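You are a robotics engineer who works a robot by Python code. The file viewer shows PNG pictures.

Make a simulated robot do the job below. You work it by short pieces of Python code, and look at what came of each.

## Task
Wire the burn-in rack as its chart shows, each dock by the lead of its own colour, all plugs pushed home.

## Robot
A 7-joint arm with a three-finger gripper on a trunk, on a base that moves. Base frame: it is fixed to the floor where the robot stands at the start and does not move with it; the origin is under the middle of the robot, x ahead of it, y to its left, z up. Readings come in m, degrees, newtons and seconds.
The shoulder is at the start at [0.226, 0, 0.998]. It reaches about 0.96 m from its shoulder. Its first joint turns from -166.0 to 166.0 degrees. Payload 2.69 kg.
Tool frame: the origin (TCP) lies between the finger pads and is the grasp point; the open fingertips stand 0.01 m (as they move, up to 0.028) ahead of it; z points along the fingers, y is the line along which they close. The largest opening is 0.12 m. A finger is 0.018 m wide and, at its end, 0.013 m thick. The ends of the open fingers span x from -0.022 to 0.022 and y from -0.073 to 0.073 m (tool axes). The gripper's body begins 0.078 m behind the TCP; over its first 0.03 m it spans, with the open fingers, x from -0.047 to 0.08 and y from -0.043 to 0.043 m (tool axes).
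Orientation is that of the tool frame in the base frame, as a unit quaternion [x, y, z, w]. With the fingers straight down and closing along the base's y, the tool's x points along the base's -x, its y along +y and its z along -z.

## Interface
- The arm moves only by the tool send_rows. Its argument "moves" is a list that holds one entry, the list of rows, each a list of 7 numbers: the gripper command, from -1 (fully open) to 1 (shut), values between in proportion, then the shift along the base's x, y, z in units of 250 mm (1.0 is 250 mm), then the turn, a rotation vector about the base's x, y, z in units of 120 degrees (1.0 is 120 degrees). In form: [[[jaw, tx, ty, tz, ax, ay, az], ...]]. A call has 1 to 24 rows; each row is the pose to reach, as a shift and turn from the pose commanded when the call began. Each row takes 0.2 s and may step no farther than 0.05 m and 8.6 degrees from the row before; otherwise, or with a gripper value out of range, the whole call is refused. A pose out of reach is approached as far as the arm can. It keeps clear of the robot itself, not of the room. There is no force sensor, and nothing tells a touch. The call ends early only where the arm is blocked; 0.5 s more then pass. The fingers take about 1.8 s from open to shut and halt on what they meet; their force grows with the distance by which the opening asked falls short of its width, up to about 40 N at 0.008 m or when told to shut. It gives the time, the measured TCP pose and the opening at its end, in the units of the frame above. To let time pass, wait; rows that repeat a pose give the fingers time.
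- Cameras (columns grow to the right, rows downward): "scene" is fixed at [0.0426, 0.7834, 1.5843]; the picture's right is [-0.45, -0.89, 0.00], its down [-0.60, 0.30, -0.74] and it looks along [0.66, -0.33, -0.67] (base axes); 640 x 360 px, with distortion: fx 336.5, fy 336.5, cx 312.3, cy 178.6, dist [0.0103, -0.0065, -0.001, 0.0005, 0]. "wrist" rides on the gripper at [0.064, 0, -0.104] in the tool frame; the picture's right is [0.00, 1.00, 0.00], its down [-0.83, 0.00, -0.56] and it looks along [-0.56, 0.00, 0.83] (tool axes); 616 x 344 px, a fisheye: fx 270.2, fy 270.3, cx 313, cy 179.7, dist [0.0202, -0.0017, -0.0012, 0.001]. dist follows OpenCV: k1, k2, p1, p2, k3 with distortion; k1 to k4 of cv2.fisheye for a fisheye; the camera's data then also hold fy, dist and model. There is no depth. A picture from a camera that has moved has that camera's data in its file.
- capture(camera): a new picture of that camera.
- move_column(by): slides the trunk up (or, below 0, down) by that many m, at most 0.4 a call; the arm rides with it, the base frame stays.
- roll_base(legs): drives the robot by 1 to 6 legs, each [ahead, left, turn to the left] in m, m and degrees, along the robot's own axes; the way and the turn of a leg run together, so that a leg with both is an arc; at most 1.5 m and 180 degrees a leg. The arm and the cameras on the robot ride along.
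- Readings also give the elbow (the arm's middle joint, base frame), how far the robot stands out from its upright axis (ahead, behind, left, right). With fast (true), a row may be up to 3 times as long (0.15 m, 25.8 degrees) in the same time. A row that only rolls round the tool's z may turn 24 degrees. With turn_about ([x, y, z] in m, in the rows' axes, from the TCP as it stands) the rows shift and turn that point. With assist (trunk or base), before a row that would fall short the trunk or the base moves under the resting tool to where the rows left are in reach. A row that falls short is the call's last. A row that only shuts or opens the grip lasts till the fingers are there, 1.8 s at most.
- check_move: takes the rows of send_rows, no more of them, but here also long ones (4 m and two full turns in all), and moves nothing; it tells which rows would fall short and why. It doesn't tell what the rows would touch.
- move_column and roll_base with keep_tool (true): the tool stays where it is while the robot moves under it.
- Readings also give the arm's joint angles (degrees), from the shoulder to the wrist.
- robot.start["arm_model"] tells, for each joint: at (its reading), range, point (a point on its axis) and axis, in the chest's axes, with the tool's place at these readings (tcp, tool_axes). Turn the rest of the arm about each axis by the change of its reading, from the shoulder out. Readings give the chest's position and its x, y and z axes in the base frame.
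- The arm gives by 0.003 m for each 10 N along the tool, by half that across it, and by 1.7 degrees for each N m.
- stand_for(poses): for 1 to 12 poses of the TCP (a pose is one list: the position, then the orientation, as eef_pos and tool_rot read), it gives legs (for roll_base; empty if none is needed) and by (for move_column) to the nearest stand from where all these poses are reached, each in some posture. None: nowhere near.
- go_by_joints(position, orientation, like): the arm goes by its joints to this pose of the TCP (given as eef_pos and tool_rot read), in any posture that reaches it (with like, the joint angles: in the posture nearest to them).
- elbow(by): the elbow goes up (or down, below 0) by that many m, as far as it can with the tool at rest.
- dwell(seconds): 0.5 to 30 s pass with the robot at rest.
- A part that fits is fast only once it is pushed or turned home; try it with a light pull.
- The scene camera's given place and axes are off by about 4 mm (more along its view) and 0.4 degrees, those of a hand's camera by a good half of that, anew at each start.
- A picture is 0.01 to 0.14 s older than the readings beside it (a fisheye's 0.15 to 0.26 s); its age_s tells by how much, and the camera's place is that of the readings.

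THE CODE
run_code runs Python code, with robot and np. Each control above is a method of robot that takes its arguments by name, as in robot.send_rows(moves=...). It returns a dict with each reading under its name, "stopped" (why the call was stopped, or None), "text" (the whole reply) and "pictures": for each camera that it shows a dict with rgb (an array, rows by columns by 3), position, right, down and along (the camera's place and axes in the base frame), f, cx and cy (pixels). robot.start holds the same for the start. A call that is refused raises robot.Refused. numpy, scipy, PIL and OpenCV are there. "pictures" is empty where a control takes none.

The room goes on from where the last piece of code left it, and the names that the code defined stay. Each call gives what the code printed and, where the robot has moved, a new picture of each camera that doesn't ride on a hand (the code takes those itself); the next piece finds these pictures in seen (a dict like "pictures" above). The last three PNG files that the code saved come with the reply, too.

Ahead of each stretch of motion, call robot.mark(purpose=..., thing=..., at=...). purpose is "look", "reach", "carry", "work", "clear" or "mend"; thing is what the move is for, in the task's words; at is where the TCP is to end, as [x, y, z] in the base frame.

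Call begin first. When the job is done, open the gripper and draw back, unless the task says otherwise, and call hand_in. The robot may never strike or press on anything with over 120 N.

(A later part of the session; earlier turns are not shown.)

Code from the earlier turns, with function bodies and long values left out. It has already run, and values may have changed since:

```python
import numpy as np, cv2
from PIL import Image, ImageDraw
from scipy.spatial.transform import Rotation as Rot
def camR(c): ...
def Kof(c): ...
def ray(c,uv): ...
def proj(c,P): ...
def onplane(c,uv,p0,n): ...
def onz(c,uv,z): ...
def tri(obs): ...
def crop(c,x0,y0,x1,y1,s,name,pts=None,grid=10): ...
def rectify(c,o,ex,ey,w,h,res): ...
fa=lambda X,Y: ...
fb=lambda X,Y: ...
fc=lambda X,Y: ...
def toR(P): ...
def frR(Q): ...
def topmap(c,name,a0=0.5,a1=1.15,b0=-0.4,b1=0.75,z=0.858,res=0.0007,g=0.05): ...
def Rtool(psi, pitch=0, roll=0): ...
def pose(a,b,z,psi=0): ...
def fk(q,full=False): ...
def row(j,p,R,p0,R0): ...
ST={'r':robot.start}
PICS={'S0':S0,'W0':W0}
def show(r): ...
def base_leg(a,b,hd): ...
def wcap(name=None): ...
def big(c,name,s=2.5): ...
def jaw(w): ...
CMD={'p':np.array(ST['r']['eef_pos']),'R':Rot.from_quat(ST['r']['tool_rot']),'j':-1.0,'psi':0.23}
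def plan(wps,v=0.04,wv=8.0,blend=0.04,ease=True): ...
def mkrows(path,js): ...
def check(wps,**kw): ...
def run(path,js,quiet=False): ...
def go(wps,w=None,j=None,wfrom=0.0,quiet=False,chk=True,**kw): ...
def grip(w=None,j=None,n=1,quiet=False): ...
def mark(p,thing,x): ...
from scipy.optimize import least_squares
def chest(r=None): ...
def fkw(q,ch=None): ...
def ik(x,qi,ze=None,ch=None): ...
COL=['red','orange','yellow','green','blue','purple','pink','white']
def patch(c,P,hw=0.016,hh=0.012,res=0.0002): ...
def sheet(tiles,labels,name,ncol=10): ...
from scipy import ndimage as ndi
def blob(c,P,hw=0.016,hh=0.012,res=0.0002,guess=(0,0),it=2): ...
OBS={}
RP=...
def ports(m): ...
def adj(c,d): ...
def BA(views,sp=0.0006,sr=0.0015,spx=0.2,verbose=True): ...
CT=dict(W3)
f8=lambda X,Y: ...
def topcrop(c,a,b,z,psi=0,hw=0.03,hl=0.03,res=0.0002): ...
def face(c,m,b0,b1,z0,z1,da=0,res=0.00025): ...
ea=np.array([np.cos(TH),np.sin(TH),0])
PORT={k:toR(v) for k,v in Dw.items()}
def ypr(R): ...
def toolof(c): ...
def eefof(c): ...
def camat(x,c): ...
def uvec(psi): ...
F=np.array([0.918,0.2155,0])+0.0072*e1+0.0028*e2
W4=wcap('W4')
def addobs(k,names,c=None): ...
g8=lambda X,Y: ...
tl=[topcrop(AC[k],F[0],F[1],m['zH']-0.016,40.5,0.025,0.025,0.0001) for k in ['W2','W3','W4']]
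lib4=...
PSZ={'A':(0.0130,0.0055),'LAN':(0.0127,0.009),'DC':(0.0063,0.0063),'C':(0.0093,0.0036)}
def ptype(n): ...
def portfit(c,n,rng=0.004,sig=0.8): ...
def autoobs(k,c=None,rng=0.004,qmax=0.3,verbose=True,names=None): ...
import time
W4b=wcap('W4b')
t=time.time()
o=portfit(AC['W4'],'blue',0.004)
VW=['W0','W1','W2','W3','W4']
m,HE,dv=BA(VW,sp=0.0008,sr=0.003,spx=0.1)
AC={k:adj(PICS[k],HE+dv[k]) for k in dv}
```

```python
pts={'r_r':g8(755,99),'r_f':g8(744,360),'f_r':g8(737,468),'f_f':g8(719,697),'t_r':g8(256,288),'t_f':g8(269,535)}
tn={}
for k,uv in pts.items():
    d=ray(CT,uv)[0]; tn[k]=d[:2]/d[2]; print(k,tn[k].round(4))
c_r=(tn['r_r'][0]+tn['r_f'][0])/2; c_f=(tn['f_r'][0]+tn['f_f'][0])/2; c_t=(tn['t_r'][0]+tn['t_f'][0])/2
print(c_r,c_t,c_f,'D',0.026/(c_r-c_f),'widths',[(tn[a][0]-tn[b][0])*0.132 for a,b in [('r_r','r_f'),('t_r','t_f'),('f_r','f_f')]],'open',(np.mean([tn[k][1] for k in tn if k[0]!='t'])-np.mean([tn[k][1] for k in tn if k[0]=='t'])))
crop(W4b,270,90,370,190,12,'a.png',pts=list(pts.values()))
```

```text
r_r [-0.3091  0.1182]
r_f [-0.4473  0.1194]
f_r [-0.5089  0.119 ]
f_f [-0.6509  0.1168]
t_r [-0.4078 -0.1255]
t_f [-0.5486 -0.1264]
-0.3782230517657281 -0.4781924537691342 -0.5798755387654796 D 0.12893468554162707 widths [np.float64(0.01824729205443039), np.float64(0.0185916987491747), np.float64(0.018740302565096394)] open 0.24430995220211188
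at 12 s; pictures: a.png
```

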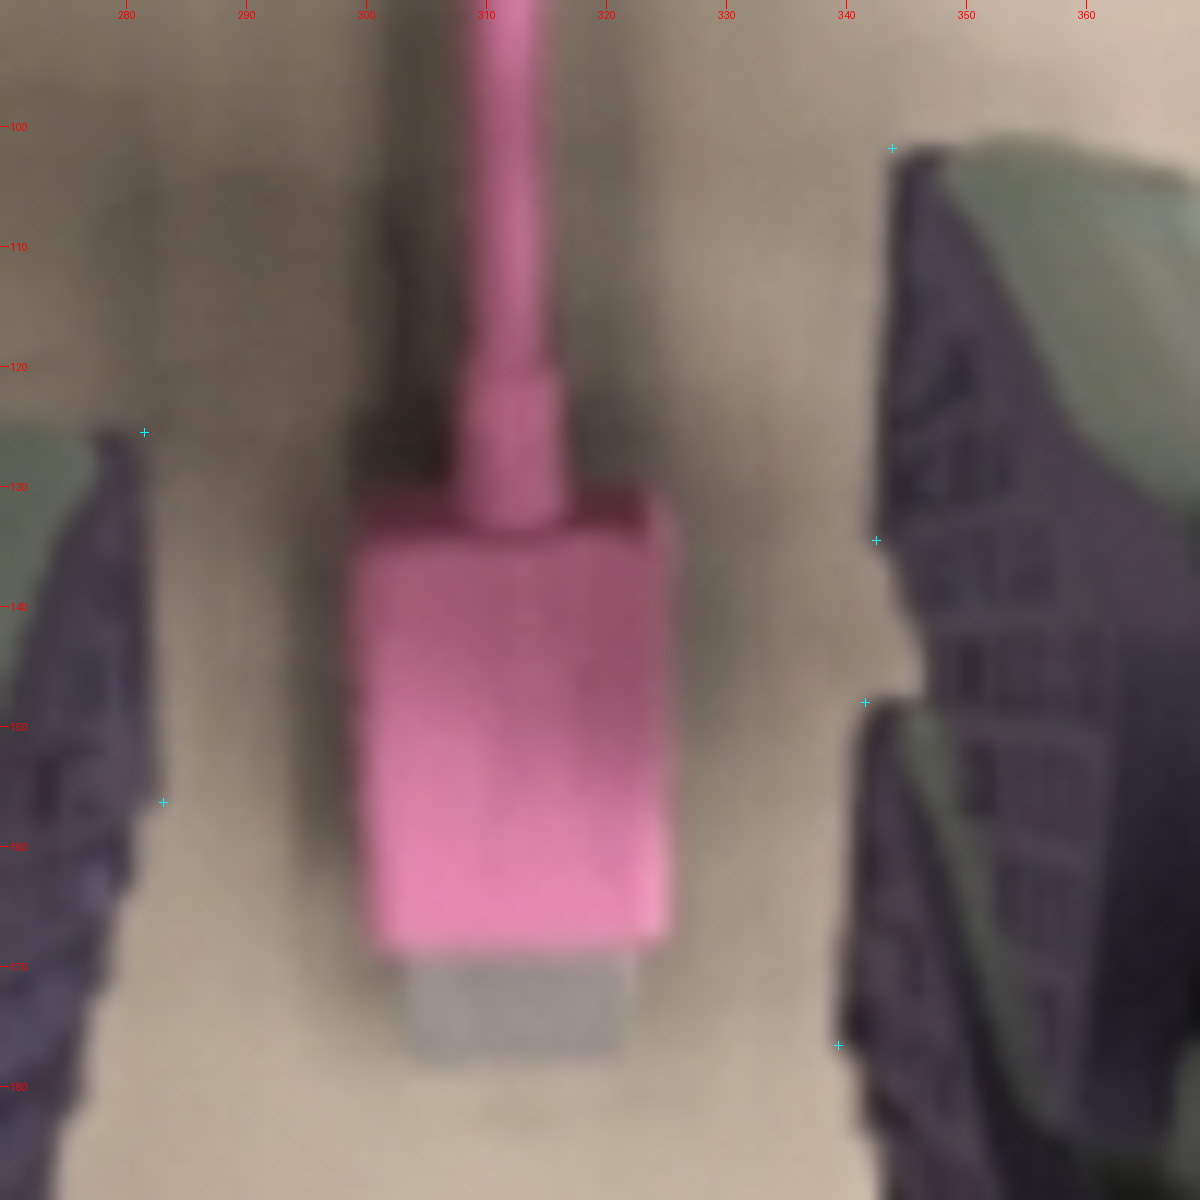

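```python
PORT=ports(m); ZT=m['zH']-0.024; RP.update(m)
lib5=r'''
# plug: body length, width, height; shell length, width, height
PLUG={'A':dict(L=0.0235,W=0.0156,H=0.008,l=0.008,w=0.012,h=0.0045)}
def edgepts(ty,dW=0,dl=0,dL=0):
    g=PLUG[ty]; W=g['W']+dW; zt=g['H']/2; zs=g['h']/2; E=[]; l=g['l']+dl; L=g['L']+dL
    for s in(-1,1):
        for t in np.linspace(0.1,0.9,12): E.append([-t*L,s*W/2,zt,0,1,0])
        for t in np.linspace(0.45,0.85,4): E.append([t*l,s*g['w']/2,zs,0,1,1])
    for t in np.linspace(-0.8,0.8,12): E.append([0,t*W/2,zt,1,0,2])
    for t in np.linspace(-0.7,0.7,8): E.append([l,t*g['w']/2,zs,1,0,3])
    for t in np.linspace(-0.8,0.8,8): E.append([-L,t*W/2,zt,1,0,4])
    return np.array(E)
def plugR(x): return (Rot.from_euler('z',x[3],degrees=True)*Rot.from_euler('y',-x[4],degrees=True)*Rot.from_euler('x',x[5],degrees=True)).as_matrix()
def sampler(c):
    I=cv2.GaussianBlur(c['rgb'].astype(np.float32),(0,0),0.5); S=4
    I=cv2.resize(I,None,fx=S,fy=S,interpolation=cv2.INTER_CUBIC)
    def f(uv):
        q=((uv+.5)*S-.5); return np.stack([ndi.map_coordinates(I[...,k],[q[:,1],q[:,0]],order=1,mode='nearest') for k in range(3)],1)
    return f
def plugfit(c,x0,ty,free=(0,1,3),dims=(),wts=(1,1,1,0.7,0.3),rng=0.002,prng=4):
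    """x0: front centre of the body (a,b,z), psi, pitch, roll in rack frame"""
    from scipy.optimize import minimize
    f=sampler(c); x0=np.array(x0,float); sc=np.array([1e-3]*3+[2.0]*3)
    def unpack(v):
        x=x0.copy(); x[list(free)]+=v[:len(free)]*sc[list(free)]
        return x,{d:v[len(free)+i]*1e-3 for i,d in enumerate(dims)}
    def score(v,h):
        x,dd=unpack(v); E=edgepts(ty,**dd); R=plugR(x); P=E[:,:3]@R.T+x[:3]; N=np.c_[E[:,3:5],np.zeros(len(E))]@R.T
        uv=proj(c,frR(np.r_[P+N*h,P-N*h])); s=f(uv); d=s[:len(E)]-s[len(E):]
        ch=d-d.mean(1,keepdims=True); g=np.sqrt((ch**2).sum(1)*3+d.mean(1)**2*1.0)
        return -(np.sqrt(g+4)*np.array(wts)[E[:,5].astype(int)]).sum()
    n=len(free)+len(dims); best=(1e9,np.zeros(n)); e1,e2=uvec(x0[3])
    if rng>0:
      for i in np.arange(-rng,rng+1e-9,0.001):
        for j in np.arange(-rng,rng+1e-9,0.001):
            for p in ([-prng,0,prng] if prng and 3 in free else [0]):
                v=np.zeros(n); v[:2]=(i*e1+j*e2)[:2]*1e3
                if 3 in free: v[list(free).index(3)]=p/2
                s=score(v,0.0009)
                if s<best[0]: best=(s,v)
    v=best[1]
    for h in(0.0008,0.0004):
        v=minimize(score,v,args=(h,),method='Nelder-Mead',options=dict(initial_simplex=np.r_[[v],v+np.eye(n)*0.4],xatol=0.01,fatol=0.01)).x
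    return unpack(v)
def plugdraw(c,x,ty,name,s=10,half=42,extra=None,dd={}):
    E=edgepts(ty,**dd); P=E[:,:3]@plugR(x).T+x[:3]; uv=proj(c,frR(P)); u,v=proj(c,frR(x[:3]))[0].round().astype(int)
    im=crop(c,u-half,v-half-6,u+half,v+half-6,s,'tmp.bmp'); d=ImageDraw.Draw(im)
    for a,b in uv:
        X=(a-(u-half)+.5)*s;Y=(b-(v-half-6)+.5)*s; d.ellipse([X-1.5,Y-1.5,X+1.5,Y+1.5],fill=(0,255,255))
    if extra is not None:
        for a,b in extra:
            X=(a-(u-half)+.5)*s;Y=(b-(v-half-6)+.5)*s; d.ellipse([X-1.5,Y-1.5,X+1.5,Y+1.5],fill=(255,255,0))
    if name: im.save(name)
    return im
TIP=0.026; XF=-0.0221; YC=-0.0005
def grasp_pose(x,clear=0.001):
    e1,e2=uvec(x[3]); T=np.array(x[:3])+XF*e1-YC*e2
    return np.array([T[0],T[1],ZT+TIP+clear,x[3],0,0])
'''
open('lib5.py','w').write(lib5); exec(lib5)
x,dd=plugfit(AC['W4'],[F[0],F[1],ZT+0.004,40.5,0,0],'A',dims=('dW','dl','dL')); print(x,dd)
plugdraw(AC['W4'],x,'A','a.png',dd=dd)
x3,dd3=plugfit(AC['W3'],[F[0],F[1],ZT+0.004,40.5,0,0],'A',dims=('dW','dl','dL')); print(x3,dd3)
```

```text
[ 0.9207036   0.22286263  0.8562942  41.66998419  0.          0.        ] {'dW': np.float64(-9.74314778915632e-05), 'dl': np.float64(0.00016073080889295385), 'dL': np.float64(0.0002074949031427478)}
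[ 0.92073196  0.2227909   0.8562942  39.45923997  0.          0.        ] {'dW': np.float64(0.000140918590497037), 'dl': np.float64(0.0011805605557062117), 'dL': np.float64(-0.000997768396822168)}
at 12 s; pictures: a.png
```

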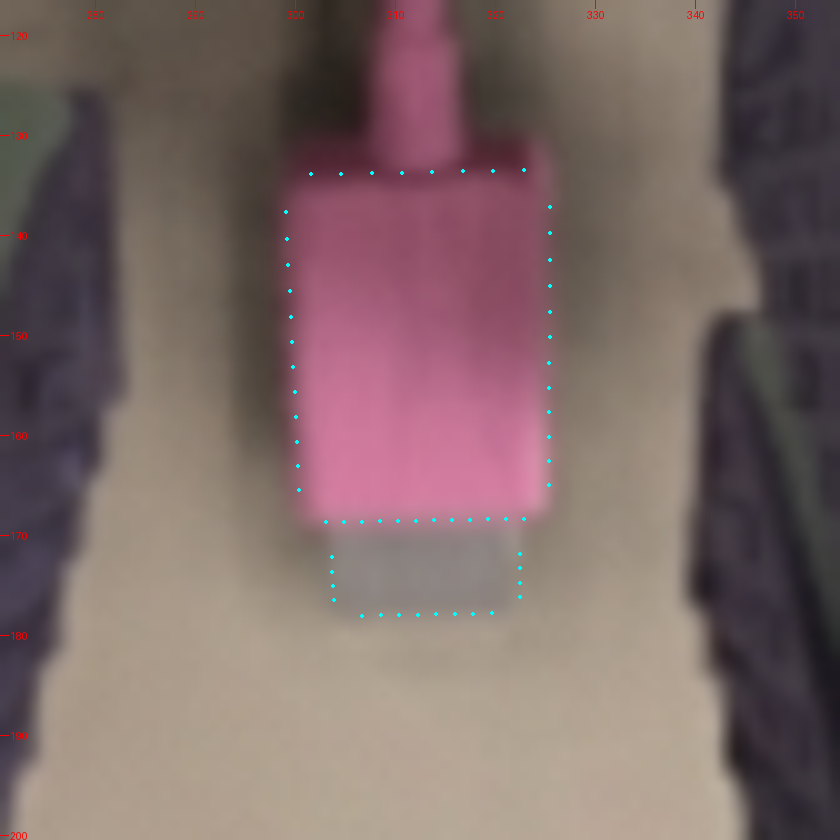

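```python
def cmdx():
    e=ypr(CMD['R']); e[0]+=360*np.round((CMD['psi']-e[0])/360); return np.r_[toR(CMD['p']),e]
def wrap(d):
    d=np.array(d,float); d[3]=(d[3]+180)%360-180; return d
x[3]=41.0
off=wrap(cmdx()-toolof(AC['W4'])); print('off',off)
G=grasp_pose(x); print(G)
go([G+off],v=0.012)
Wp=wcap('W5a')
grip(w=0.0065)
W5=wcap('W5'); big(W5,'a.png')
def pnp(k,x0=None,sp=0.002,sr=0.005,rng=0.003,verbose=True,qmax=0.4,names=None):
    c=PICS[k]; c0=adj(c,HE) if x0 is None else camat(x0,c)
    autoobs(k,c0,rng,qmax,verbose,names); ns=[n for (kk,n) in OBS if kk==k]; cb=adj(c,HE)
    if not ns: AC[k]=cb; return toolof(cb)
    P=frR([PORT[n] for n in ns]); U=np.array([OBS[k,n] for n in ns])
    s=least_squares(lambda d:np.r_[((proj(adj(cb,d),P)-U)/0.1).ravel(),d[:3]/sp,d[3:]/sr],np.zeros(6),x_scale=1e-3,loss='soft_l1',f_scale=2)
    AC[k]=adj(cb,s.x); t=toolof(AC[k])
    if verbose: print(k,'n',len(ns),'rms %.2f'%(0.1*np.sqrt(np.mean(s.fun[:-6]**2))),'tool',t.round(4),'cmd-true',(wrap(cmdx()-t)*[1e3,1e3,1e3,1,1,1]).round(2),'cam-true',(wrap(toolof(c)-t)*[1e3,1e3,1e3,1,1,1]).round(2),'eef-true',(wrap(eefof(c)-t)*[1e3,1e3,1e3,1,1,1]).round(2))
    return t
pnp('W5a'); t5=pnp('W5')
x5,dd=plugfit(AC['W5'],x,'A'); print(x5); plugdraw(AC['W5'],x5,'A','b.png')
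```

```text
off [ 0.00313524 -0.00257451  0.00153164 -0.11337328  0.25310067 -0.29476499]
[ 0.90369649  0.20874108  0.8792942  41.          0.          0.        ]
t 13.0 tcp [0.9064 0.2061 0.8795] ypr [40.78 -0.27 -0.44] w 0.0314 q [51.6, 104.8, -82.8, 108.4, 105.9, -91.8, 16.7] elb [ 0.683 -0.078  1.092] stop None
t 13.9 tcp [0.9064 0.2061 0.8794] ypr [40.78 -0.27 -0.44] w 0.016 q [51.6, 104.8, -82.8, 108.4, 105.9, -91.8, 16.7] elb [ 0.683 -0.078  1.092] stop None
W5a h1(0.6,1.8 q0.06) h4(0.8,1.7 q0.08) h5(0.8,1.7 q0.10) h6(0.8,1.7 q0.11) h7(0.9,1.6 q0.10)
W5a n 5 rms 0.02 tool [ 0.9062  0.2086  0.8792 41.1426  0.3585 -0.295 ] cmd-true [ 0.67 -2.43  1.58 -0.26 -0.11  0.  ] cam-true [ 1.77 -1.41  1.47 -0.04  0.01 -0.06] eef-true [ 0.22 -2.51  0.25 -0.36 -0.09 -0.14]
W5 h1(0.6,2.3 q0.07) h3(0.5,2.2 q0.25) h4(0.7,2.2 q0.08) h5(0.7,2.2 q0.09) h6(0.7,2.3 q0.11) h7(0.7,2.2 q0.09)
W5 n 6 rms 0.07 tool [ 0.9062  0.2087  0.8787 41.1239  0.3624 -0.2604] cmd-true [ 0.59 -2.54  2.16 -0.24 -0.11 -0.03] cam-true [ 1.69 -1.53  1.96 -0.03  0.01 -0.09] eef-true [ 0.14 -2.62  0.74 -0.34 -0.1  -0.18]
[ 0.92219428  0.22127195  0.8562942  39.90474006  0.          0.        ]
at 14 s; pictures: scene, a.png, b.png
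```

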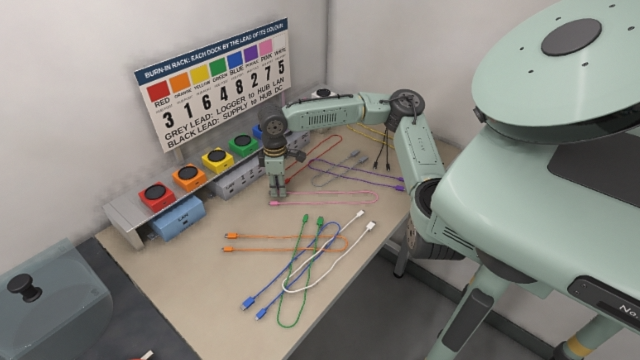

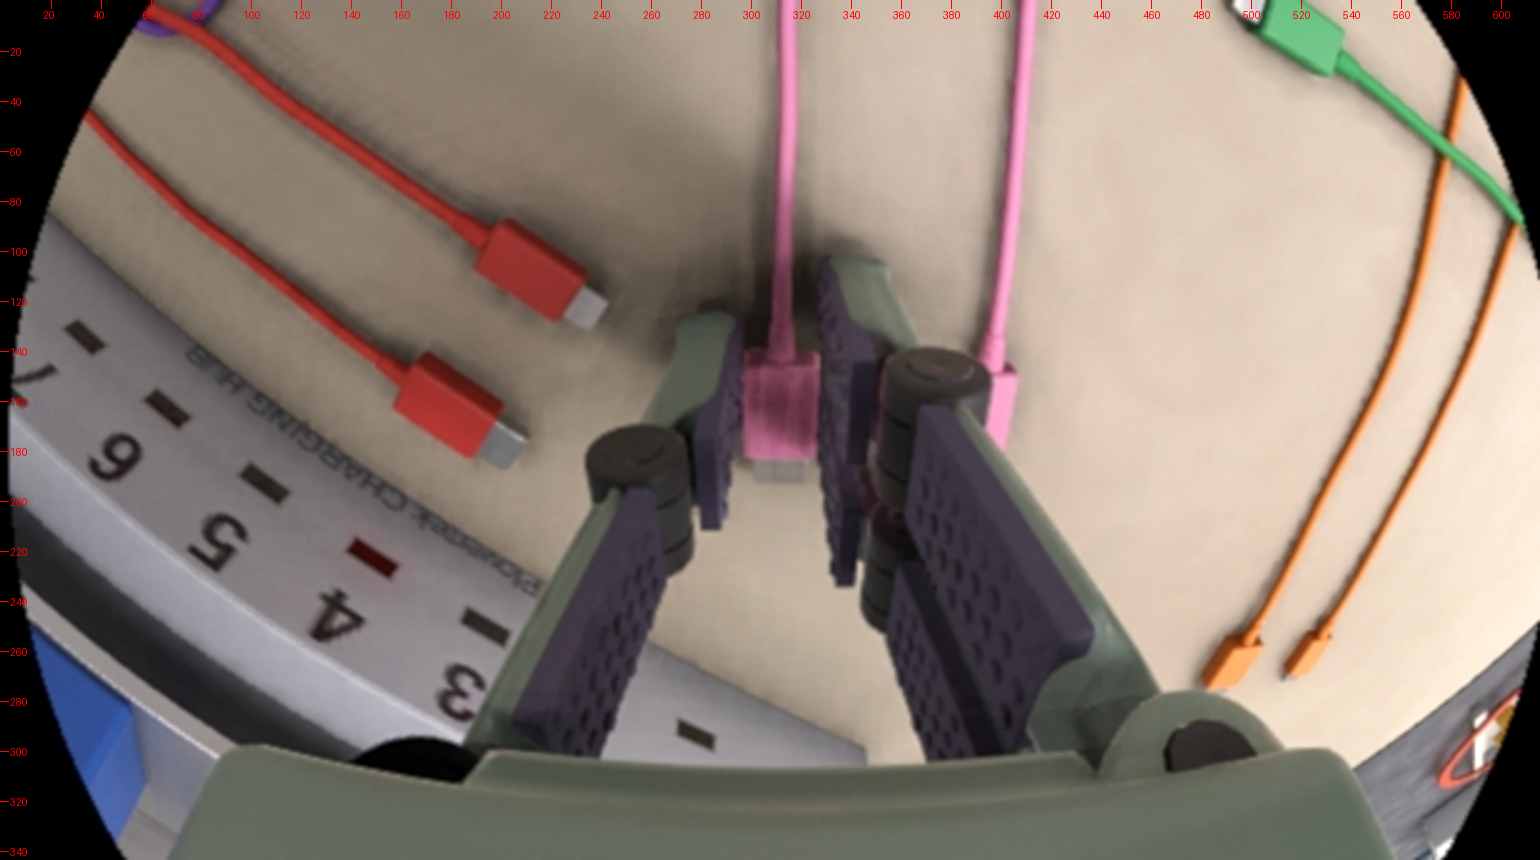

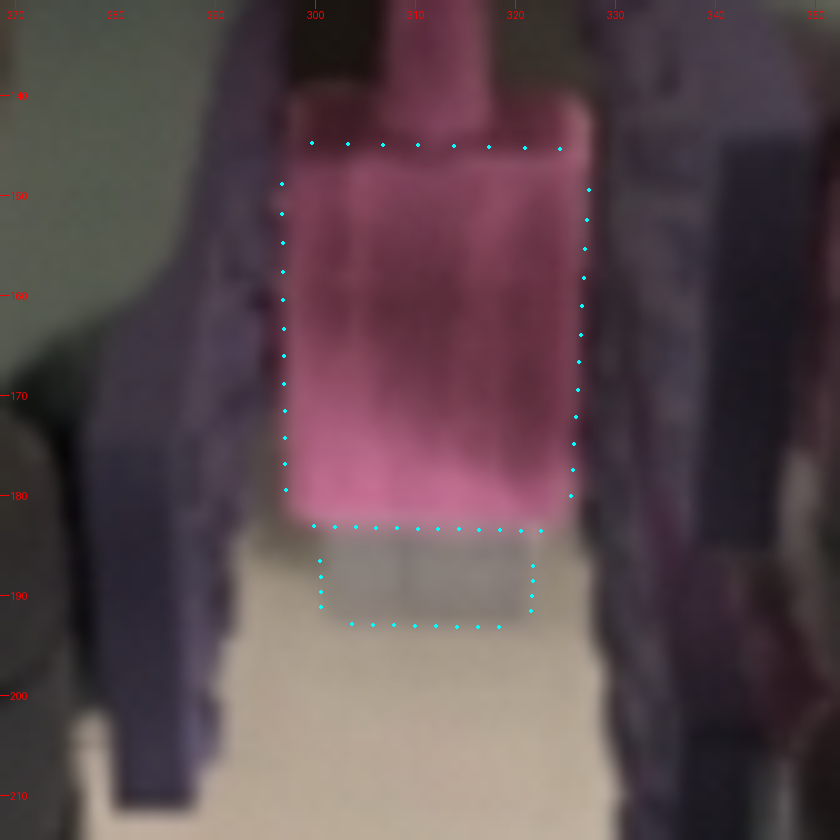

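```python
lib6=r'''
def Hof(x):
    H=np.eye(4); H[:3,:3]=plugR(x); H[:3,3]=x[:3]; return H
def xof(H):
    e=Rot.from_matrix(H[:3,:3]).as_euler('ZYX',degrees=True); return np.r_[H[:3,3],e[0],-e[1],e[2]]
def rel(t,x): return xof(np.linalg.inv(Hof(t))@Hof(x))      # plug in the hand (ahead, left, up)
def absx(t,h): return xof(Hof(t)@Hof(h))
def tool_for(h,x): return xof(Hof(x)@np.linalg.inv(Hof(h)))
def at_port(n,gap):   # plug pose with the body's front at 'gap' before the face
    P=PORT[n]; return np.array([P[0]-gap,P[1],P[2],0,0,0])
'''
open('lib6.py','w').write(lib6); exec(lib6)
t5=toolof(AC['W5a']); x5,_=plugfit(adj(AC['W5a'],np.zeros(6))|{'rgb':W5['rgb']},x,'A')
HOLD=rel(t5,x5); print(HOLD); HOLD[3]=-0.6; HOLD[5]=0
OFF=np.array([0.001,-0.0024,0.0015,-0.2,0,0])
Tp=tool_for(HOLD,at_port('h7',0.008+0.007))+OFF; print(Tp)
mark('carry','pink lead, hub plug to port 7',Tp+[0.015,0,0,0,0,0])
c0=cmdx()
go([np.r_[c0[:2],0.93,41,0,0],(0.915,0.09,0.93,10,0,0),Tp+[-0.025,0,0.002,0,0,0],Tp],v=0.035,blend=0.03)
W6=wcap('W6'); big(W6,'a.png'); t6=pnp('W6',rng=0.004)
xp=absx(t6,HOLD); print('plug',xp,'err',(xp-at_port('h7',0))*[1e3,1e3,1e3,1,1,1])
xf,_=plugfit(AC['W6'],xp,'A',rng=0.001,prng=0); print(rel(t6,xf))
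plugdraw(AC['W6'],xp,'A','b.png')
```

```text
[ 0.02056546 -0.00089058 -0.02308884 -1.47301741 -0.36601165  0.28566155]
[ 0.96860332  0.05407307  0.90075114  0.40001224  0.36599159 -0.00383285]
t 16.0 tcp [0.9728 0.0521 0.901 ] ypr [ 0.31 -0.25  0.07] w 0.016 q [59.0, 106.5, -86.1, 89.8, 106.3, -93.6, 31.1] elb [ 0.647 -0.104  1.104] stop None
W6 
plug [ 0.99519508  0.05530004  0.87889334  0.04390615  0.10710404 -0.0030726 ] err [-8.12897132 -0.49785244  2.59914752  0.04390615  0.10710404 -0.0030726 ]
[ 0.02053449 -0.00093953 -0.02308859 -1.30654966 -0.36601357 -0.00583431]
at 16 s; pictures: scene, a.png, b.png
```

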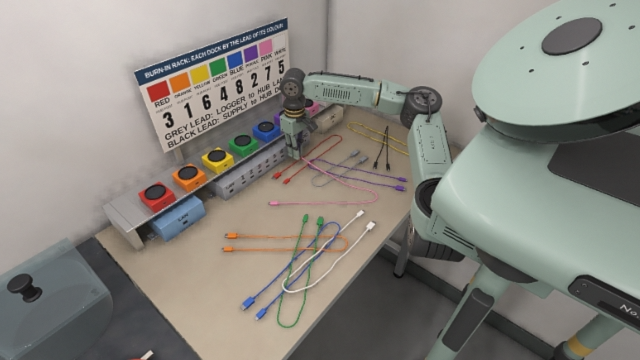

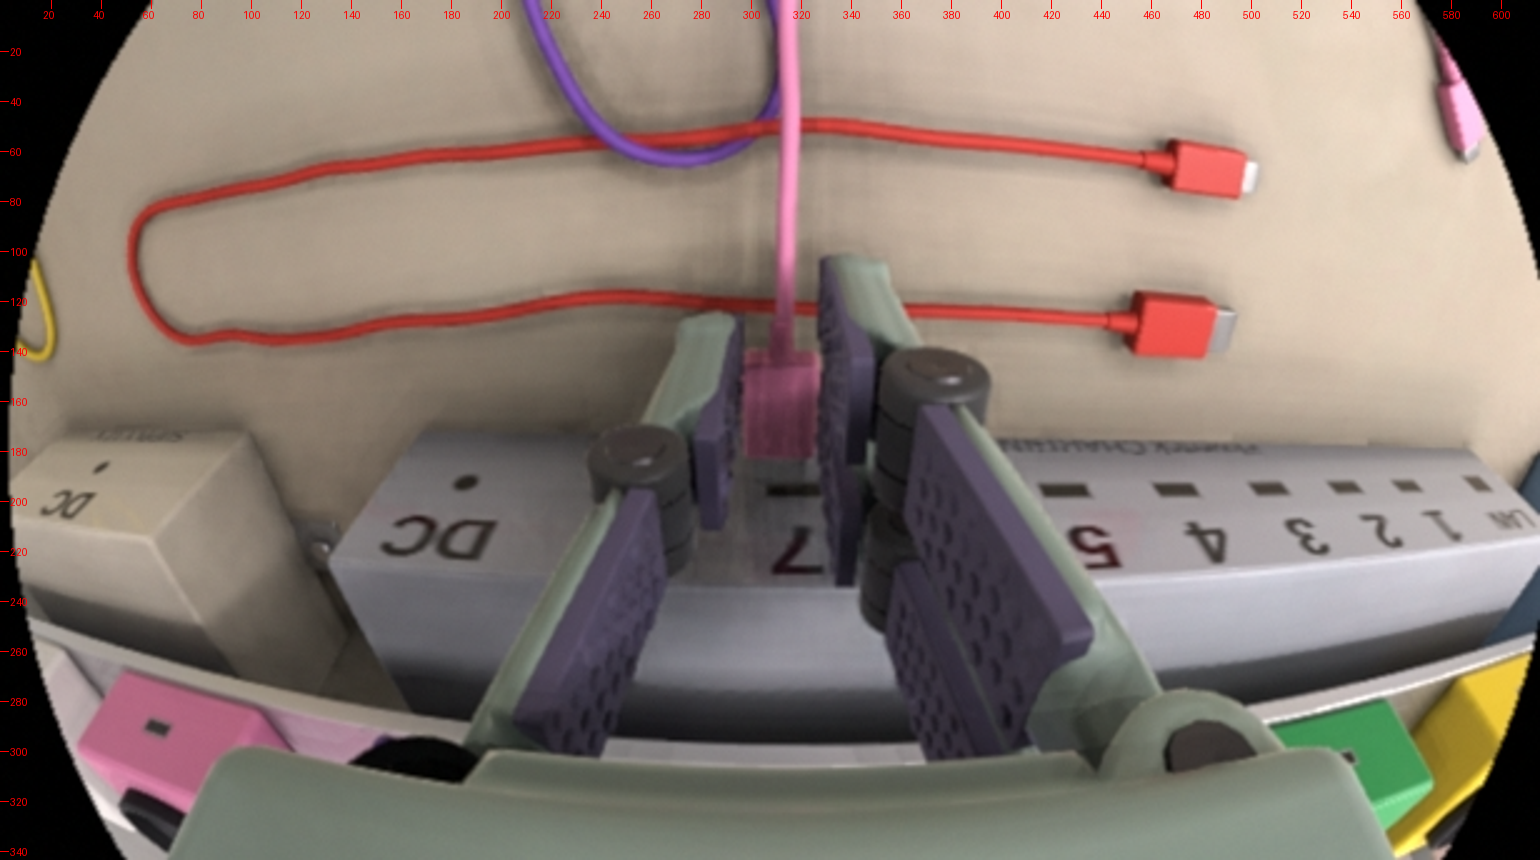

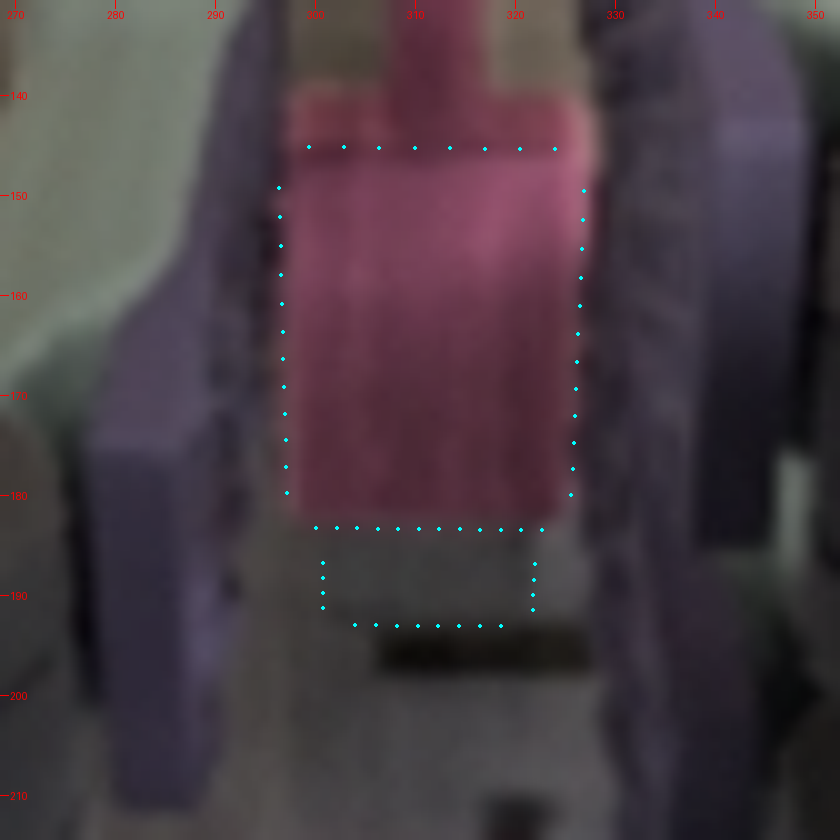

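```python
print(toolof(W6),eefof(W6),cmdx())
t6=pnp('W6',rng=0.008)
t6=pnp('W6',x0=t6,rng=0.002)
xp=absx(t6,HOLD); print('plug',xp,'err',(xp-at_port('h7',0))*[1e3,1e3,1e3,1,1,1])
crop(W6,0,0,616,344,2.5,'a.png',pts=proj(AC['W6'],frR(list(PORT.values()))),grid=20)
```

```text
[ 0.97425811  0.05328449  0.90174844  0.59780467  0.39916234 -0.05454653] [0.97282698 0.05209404 0.901      0.30954723 0.24773236 0.06542835] [ 0.96860332  0.05407307  0.90075114  0.40001224  0.36599159 -0.00383285]
W6 hLAN(-6.7,7.8 q0.11) hDC(5.7,6.5 q0.07) h1(-4.9,7.6 q0.11) h2(-3.5,7.4 q0.08) h3(-2.2,7.3 q0.06) h4(-0.8,7.1 q0.09) h5(0.4,7.0 q0.13) pink(6.3,3.1 q0.09)
W6 n 8 rms 0.04 tool [ 0.9711  0.0531  0.8998  0.6936  0.1065 -0.194 ] cmd-true [-2.53  0.98  0.95 -0.29  0.26  0.19] cam-true [ 3.12  0.19  1.95 -0.1   0.29  0.14] eef-true [ 1.69 -1.    1.2  -0.38  0.14  0.26]
W6 hLAN(-0.0,-0.0 q0.12) hDC(0.0,0.1 q0.10) sDC(-0.4,-0.1 q0.20) h1(-0.2,0.1 q0.13) h2(-0.1,-0.0 q0.11) h3(-0.0,0.0 q0.10) h4(0.0,-0.0 q0.10) h5(0.0,0.0 q0.12) pink(-0.0,-0.0 q0.09)
W6 n 9 rms 0.04 tool [ 0.9711  0.0531  0.8998  0.7113  0.1456 -0.1825] cmd-true [-2.53  1.01  0.97 -0.31  0.22  0.18] cam-true [ 3.13  0.23  1.97 -0.11  0.25  0.13] eef-true [ 1.69 -0.96  1.22 -0.4   0.1   0.25]
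plug [ 0.99176709  0.05235019  0.87674531  0.11013978 -0.2185434  -0.18094036] err [-11.55696     -3.44770592   0.45111092   0.11013978  -0.2185434   -0.18094036]
at 16 s; pictures: a.png
```

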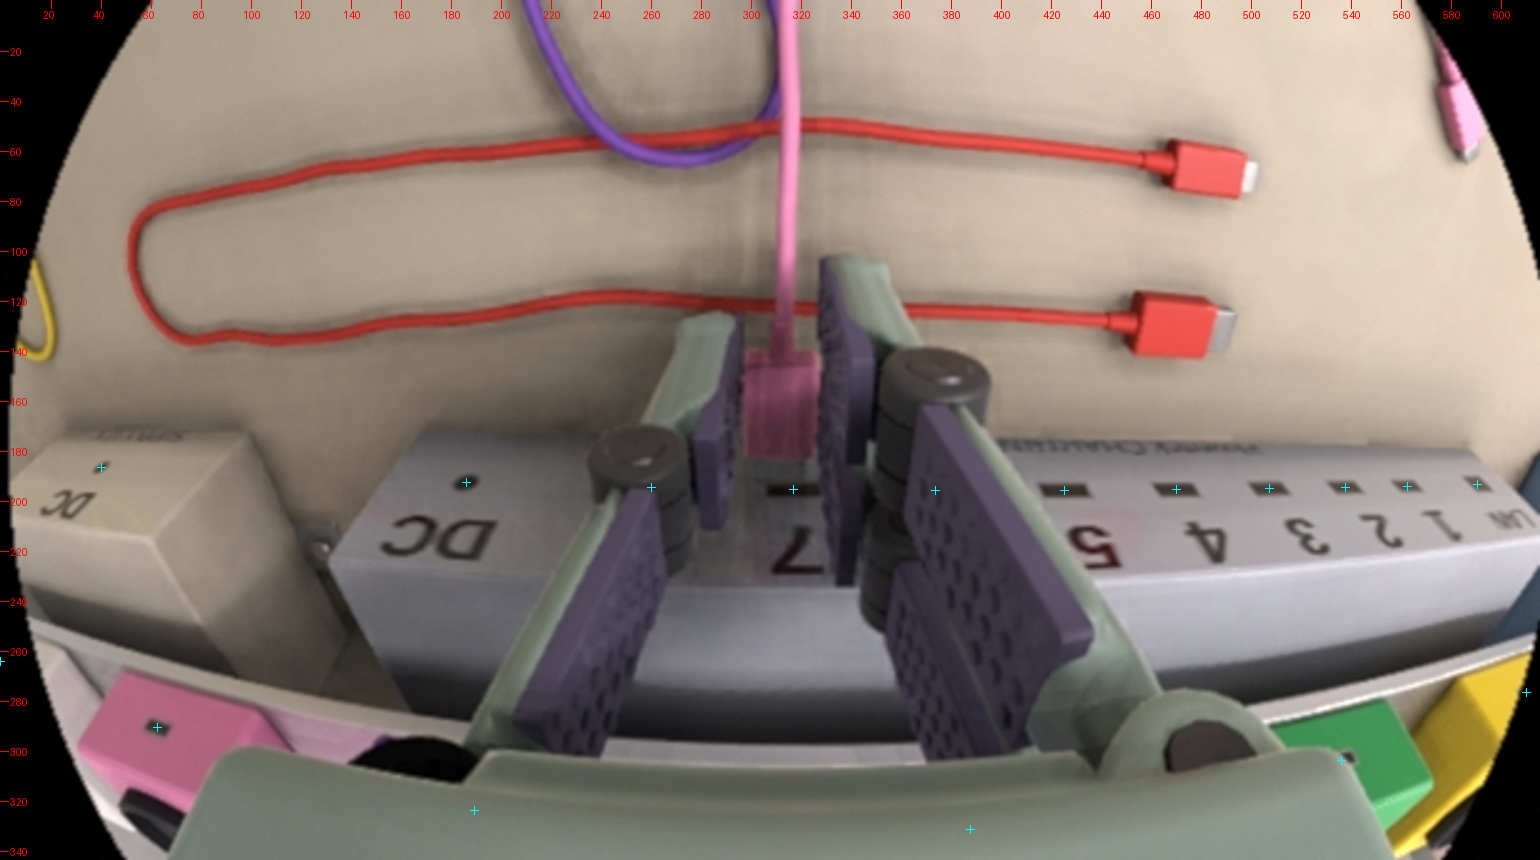

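```python
HOLD[1]=-0.0006
NP=[6]
def look(rng=0.003,guess=None,verbose=True):
    NP[0]+=1; k='W%d'%NP[0]; c=wcap(k)
    x0=guess if guess is not None else eefof(c)-EO[0]
    t=pnp(k,x0=x0,rng=rng,verbose=False)
    n=len([1 for kk in OBS if kk[0]==k])
    if n<3: t=pnp(k,x0=x0,rng=0.008,verbose=False)
    t=pnp(k,x0=t,rng=0.0015,verbose=verbose)
    if len([1 for kk in OBS if kk[0]==k])>=3: EO[0]=wrap(eefof(c)-t)
    META[k]=dict(cmd=cmdx(),t=t,eef=eefof(c),cam=toolof(c),n=len([1 for kk in OBS if kk[0]==k]),q=ST['r']['joint angles'])
    return k,t
EO=[wrap(eefof(W6)-t6)]; META={}
def perr(t,n):
    e=(absx(t,HOLD)-at_port(n,0)); print('plug vs',n,'gap %.2f  b %.2f  z %.2f mm  ypr'%(-e[0]*1e3,e[1]*1e3,e[2]*1e3),e[3:].round(2)); return e
e=perr(t6,'h7')
go([cmdx()+[0.0005,-e[1],-e[2],0,0,0]])
k,t=look(); e=perr(t,'h7')
plugdraw(AC[k],absx(t,HOLD),'A','b.png')
```

```text
plug vs h7 gap 11.56  b -3.16  z 0.45 mm  ypr [ 0.11 -0.22 -0.18]
t 16.5 tcp [0.9731 0.0563 0.9007] ypr [ 0.31 -0.36  0.04] w 0.016 q [58.7, 106.4, -86.0, 90.0, 106.3, -93.6, 31.6] elb [ 0.651 -0.107  1.102] stop None
W7 hLAN(0.2,-0.1 q0.12) hDC(0.1,0.1 q0.10) sDC(-0.1,-0.0 q0.20) h1(-0.2,0.0 q0.13) h2(-0.0,0.0 q0.14) h3(-0.0,0.0 q0.12) h4(0.0,-0.0 q0.10) h5(-0.0,-0.0 q0.14) pink(0.0,-0.0 q0.10)
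W7 n 9 rms 0.05 tool [0.9729 0.0553 0.8999 0.6222 0.4518 0.1926] cmd-true [-3.77  1.92  0.43 -0.22 -0.09 -0.2 ] cam-true [ 0.56  1.8  -0.06 -0.07 -0.09 -0.21] eef-true [ 0.24  1.01  0.82 -0.31 -0.09 -0.15]
plug vs h7 gap 9.70  b -0.78  z 0.65 mm  ypr [0.02 0.08 0.2 ]
at 17 s; pictures: scene, b.png
```

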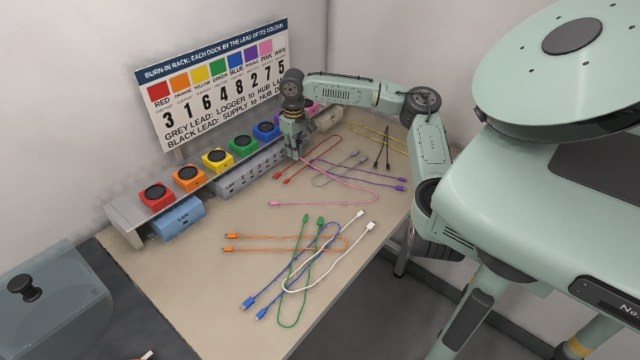

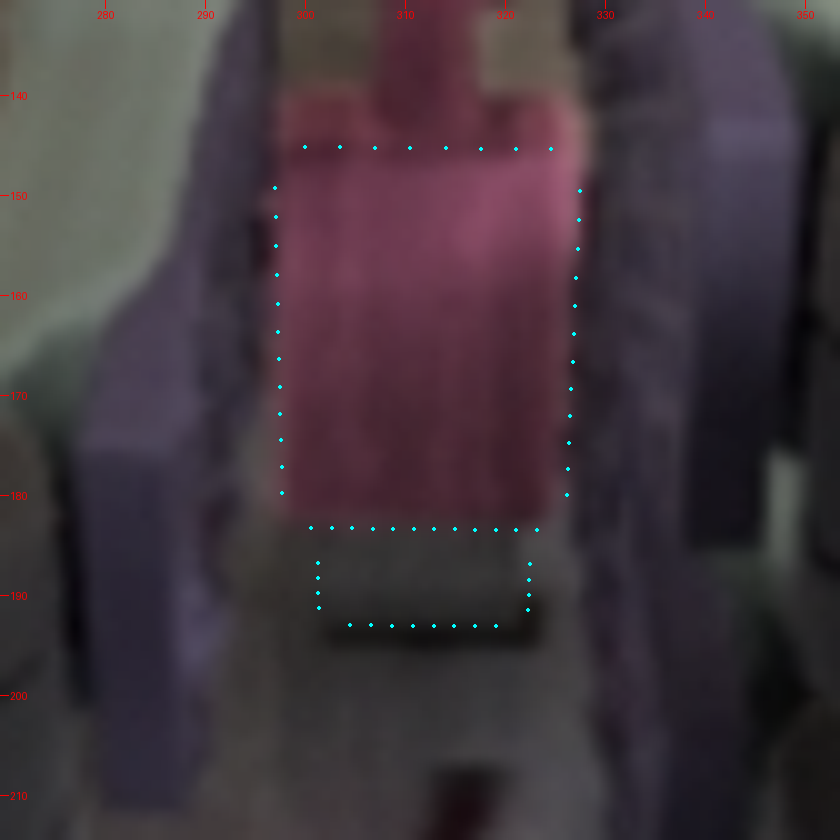

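```python
HOLD[1]=-0.0009; HOLD[3]=-1.2
def tiperr(t,n,ty):
    x=absx(t,HOLD); tip=x[:3]+plugR(x)@[PLUG[ty]['l'],0,0]; e=np.r_[tip-PORT[n],x[3:]]
    print('tip vs',n,'a %.2f  b %.2f  z %.2f mm  ypr'%(e[0]*1e3,e[1]*1e3,e[2]*1e3),e[3:].round(2)); return e
def enh(c):
    o=dict(c); I=c['rgb'].astype(float); s=np.percentile(I[140:215,295:330],99); o['rgb']=(255*np.clip(I/s,0,1)**0.8).astype(np.uint8); return o
def portpts(c,n):
    w,h=PSZ[ptype(n)]; return proj(c,frR([PORT[n]+[0,sb*w/2,sz*h/2] for sb in(-1,1) for sz in(-1,0,1)]))
e=tiperr(t,'h7','A')
go([cmdx()+[0.0005,-e[1],-e[2],0.3,0,0]])
k,t=look(); e=tiperr(t,'h7','A')
plugdraw(enh(AC[k]),absx(t,HOLD),'A','b.png',extra=portpts(AC[k],'h7'))
```

```text
tip vs h7 a -1.70  b -1.16  z 0.66 mm  ypr [-0.58  0.08  0.2 ]
t 17.6 tcp [0.972  0.0578 0.901 ] ypr [ 0.67 -0.36  0.04] w 0.016 q [59.0, 106.4, -85.8, 90.6, 106.3, -93.6, 31.4] elb [ 0.644 -0.102  1.105] stop None
W8 hLAN(0.2,0.0 q0.12) hDC(-0.0,0.0 q0.09) sDC(-0.2,-0.3 q0.23) h1(-0.1,0.1 q0.13) h2(-0.0,-0.0 q0.12) h3(-0.0,0.0 q0.10) h4(0.0,-0.0 q0.08) pink(-0.2,-0.1 q0.10)
W8 n 8 rms 0.05 tool [0.9719 0.0596 0.9    1.1696 0.4724 0.1437] cmd-true [-2.32 -1.22 -0.39 -0.47 -0.11 -0.15] cam-true [-0.53 -1.8   0.81 -0.09  0.01 -0.16] eef-true [ 0.08 -1.83  0.97 -0.5  -0.11 -0.1 ]
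tip vs h7 a -2.64  b 3.39  z 0.83 mm  ypr [-0.03  0.1   0.15]
at 18 s; pictures: scene, b.png
```

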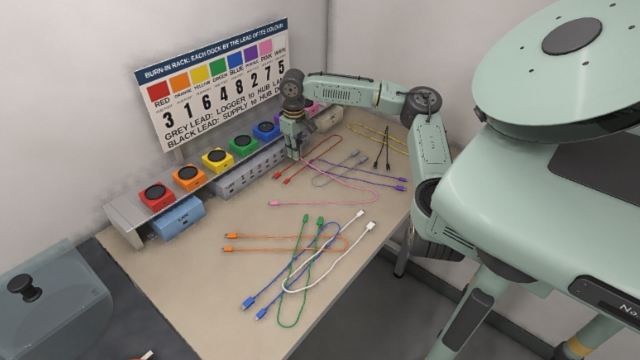

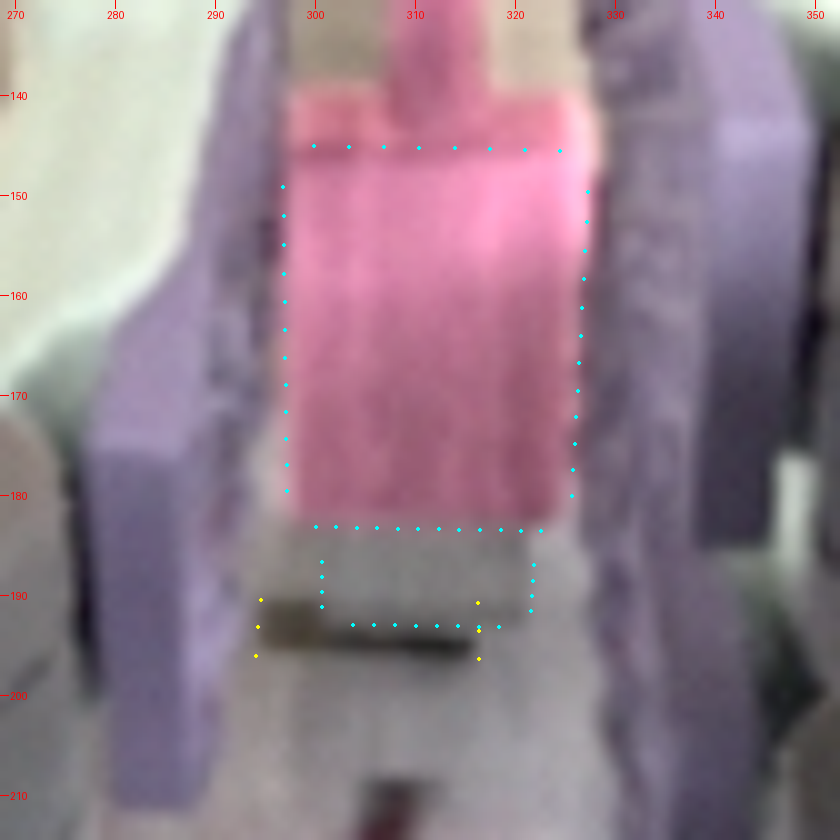

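```python
for i in range(2):
    k,t=look(); e=tiperr(t,'h7','A'); print(PICS[k]['age_s'],robot.capture(camera='wrist')['text'][:300])
    time.sleep(0.6)
plugdraw(enh(AC[k]),absx(t,HOLD),'A','b.png',extra=portpts(AC[k],'h7'))
print(ST['r']['text'])
```

```text
W9 hLAN(0.2,-0.1 q0.13) hDC(0.1,0.1 q0.09) sDC(-0.2,-0.1 q0.23) h1(-0.1,0.0 q0.14) h2(0.0,-0.0 q0.12) h3(-0.0,0.1 q0.11) h4(0.0,-0.0 q0.08) pink(-0.0,-0.0 q0.09)
W9 n 8 rms 0.05 tool [0.9715 0.0592 0.8999 1.1825 0.4659 0.1446] cmd-true [-1.86 -0.82 -0.25 -0.48 -0.1  -0.15] cam-true [-0.07 -1.38  0.96 -0.1   0.02 -0.15] eef-true [ 0.54 -1.44  1.11 -0.51 -0.11 -0.1 ]
tip vs h7 a -3.09  b 3.00  z 0.68 mm  ypr [-0.02  0.1   0.15]
0.198 taken
W10 hLAN(0.1,-0.1 q0.13) hDC(0.1,0.1 q0.09) sDC(-0.2,-0.1 q0.23) h1(-0.1,0.0 q0.14) h2(0.0,-0.0 q0.12) h3(-0.1,0.1 q0.10) h4(0.0,-0.0 q0.08) pink(-0.0,-0.0 q0.09)
W10 n 8 rms 0.04 tool [0.9715 0.0592 0.8999 1.1787 0.4573 0.1419] cmd-true [-1.86 -0.84 -0.25 -0.48 -0.09 -0.15] cam-true [-0.06 -1.39  0.95 -0.09  0.03 -0.14] eef-true [ 0.54 -1.45  1.11 -0.51 -0.1  -0.1 ]
tip vs h7 a -3.10  b 3.01  z 0.68 mm  ypr [-0.02  0.09  0.15]
0.198 taken
time: 17.6
eef_pos: [0.8704, 0.4365, 0.901]
tool_rot: [-0.207, 0.978, 0.001, 0.003]
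gripper_width: 0.016
joint angles: [59.0, 106.4, -85.8, 90.6, 106.3, -93.6, 31.4]
elbow: [0.6325, 0.1601, 1.1052]
joints allow a turn about the tool's z of: [140.0, -200.0]
trunk travel left (down, up): [-0.575, 0.038]
robot x, y, heading: [0.1268, 0.2461, 22.5]
stands out: [0.804, 0.306, 0.306, 0.35]
chest position: [0.2466, 0.2974, 0.9981]
chest axes: [[0.9225, 0.386, 0.0], [-0.386, 0.9225, 0.0], [0.0, 0.0, 1.0]]
at 18 s; pictures: b.png
```

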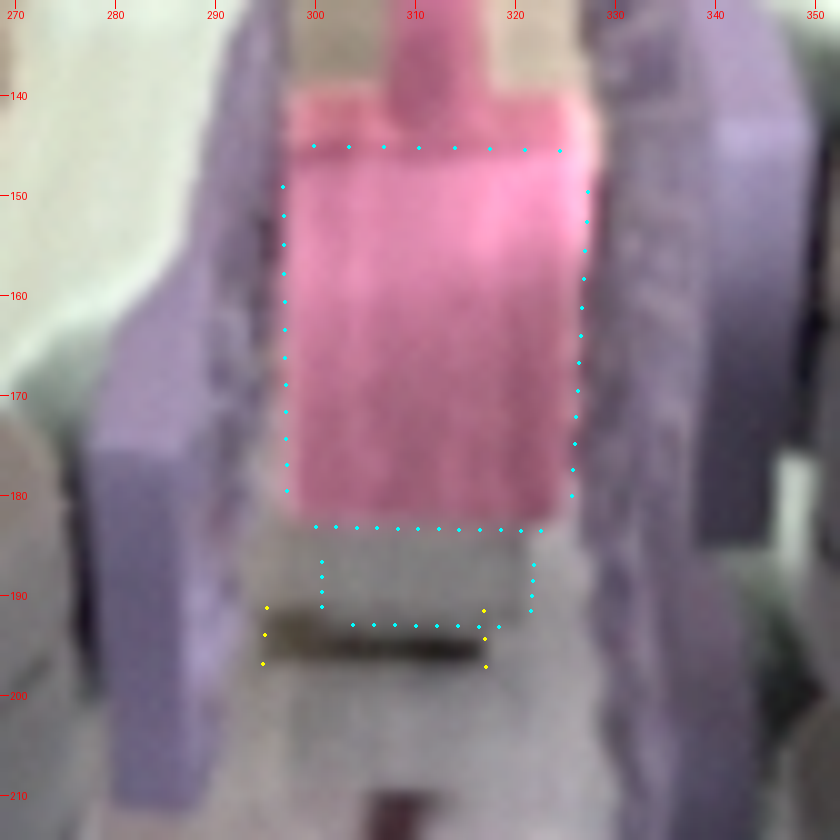

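```python
_look=look
def look(*a,**k):
    time.sleep(0.8); return _look(*a,**k)
go([cmdx()+[0.001,-e[1],-e[2],0,0,0]])
k,t=look(); e=tiperr(t,'h7','A')
plugdraw(enh(AC[k]),absx(t,HOLD),'A','b.png',extra=portpts(AC[k],'h7'))
```

```text
t 18.4 tcp [0.9718 0.054  0.9009] ypr [ 0.67 -0.36  0.04] w 0.016 q [59.1, 106.2, -85.8, 90.1, 106.1, -93.6, 30.9] elb [ 0.647 -0.107  1.102] stop None
W11 hLAN(0.1,-0.1 q0.12) hDC(0.1,0.1 q0.10) sDC(-0.3,-0.2 q0.20) h1(0.0,-0.0 q0.13) h2(-0.0,-0.0 q0.13) h3(0.0,-0.0 q0.11) h4(0.1,-0.0 q0.10) h5(0.1,-0.1 q0.15) h7(-0.1,0.4 q0.37) pink(-0.0,-0.0 q0.10)
W11 n 10 rms 0.12 tool [0.9716 0.0553 0.8987 1.1139 0.4698 0.1529] cmd-true [-0.97  0.05  0.25 -0.41 -0.1  -0.16] cam-true [ 1.25 -2.1   1.31 -0.18 -0.01 -0.15] eef-true [ 0.2  -1.37  2.2  -0.44 -0.11 -0.11]
tip vs h7 a -2.98  b -0.91  z -0.50 mm  ypr [-0.09  0.1   0.16]
at 18 s; pictures: scene, b.png
```

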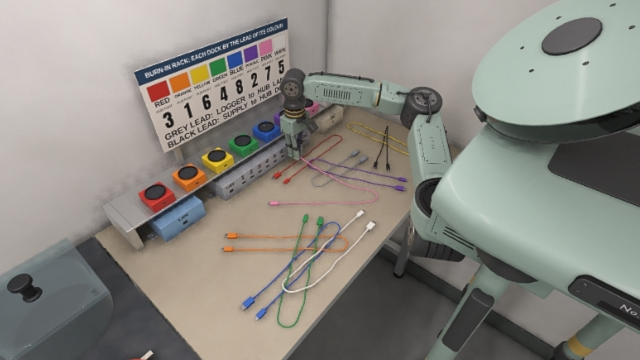

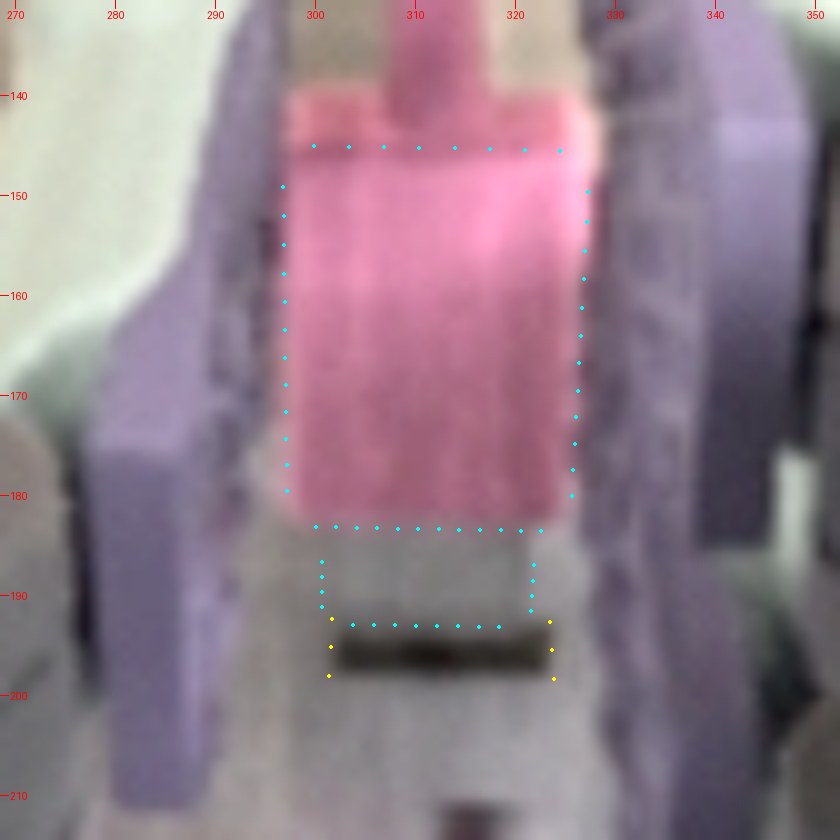

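```python
mark('work','pink lead, hub plug into port 7',cmdx()+[0.012,0,0,0,0,0])
EXC=set(['h7'])
_autoobs=autoobs
def autoobs(k,c=None,rng=0.004,qmax=0.3,verbose=True,names=None):
    return _autoobs(k,c,rng,qmax,verbose,[n for n in (names or PORT) if n not in EXC])
c0=cmdx()
go([c0+[0.002,0.0007,0.0004,0,0,0],c0+[0.0065,0.0007,0.0004,0,0,0]],v=0.002,blend=0.0005,ease=False)
k,t=look(); e=tiperr(t,'h7','A')
plugdraw(enh(AC[k]),absx(t,HOLD),'A','b.png',extra=portpts(AC[k],'h7'))
```

```text
t 19.4 tcp [0.9758 0.0559 0.9008] ypr [ 0.67 -0.22 -0.05] w 0.016 q [58.3, 106.1, -86.0, 89.2, 106.0, -93.9, 30.5] elb [ 0.652 -0.101  1.098] stop None
W12 hLAN(0.2,-0.1 q0.14) hDC(0.1,0.1 q0.11) sDC(-0.2,-0.1 q0.21) h1(-0.0,-0.0 q0.14) h2(0.0,0.0 q0.14) h3(0.0,0.0 q0.12) h4(0.0,0.0 q0.08) h5(-0.0,-0.0 q0.15) pink(-0.0,-0.0 q0.09)
W12 n 9 rms 0.05 tool [0.9754 0.0566 0.8992 1.2057 0.316  0.1473] cmd-true [ 1.69 -0.49  0.2  -0.51  0.05 -0.15] cam-true [ 0.05 -0.88  0.87  0.04 -0.12 -0.04] eef-true [ 0.37 -0.63  1.64 -0.54 -0.09 -0.19]
tip vs h7 a 0.79  b 0.37  z -0.12 mm  ypr [ 0.01 -0.05  0.15]
at 19 s; pictures: scene, b.png
```

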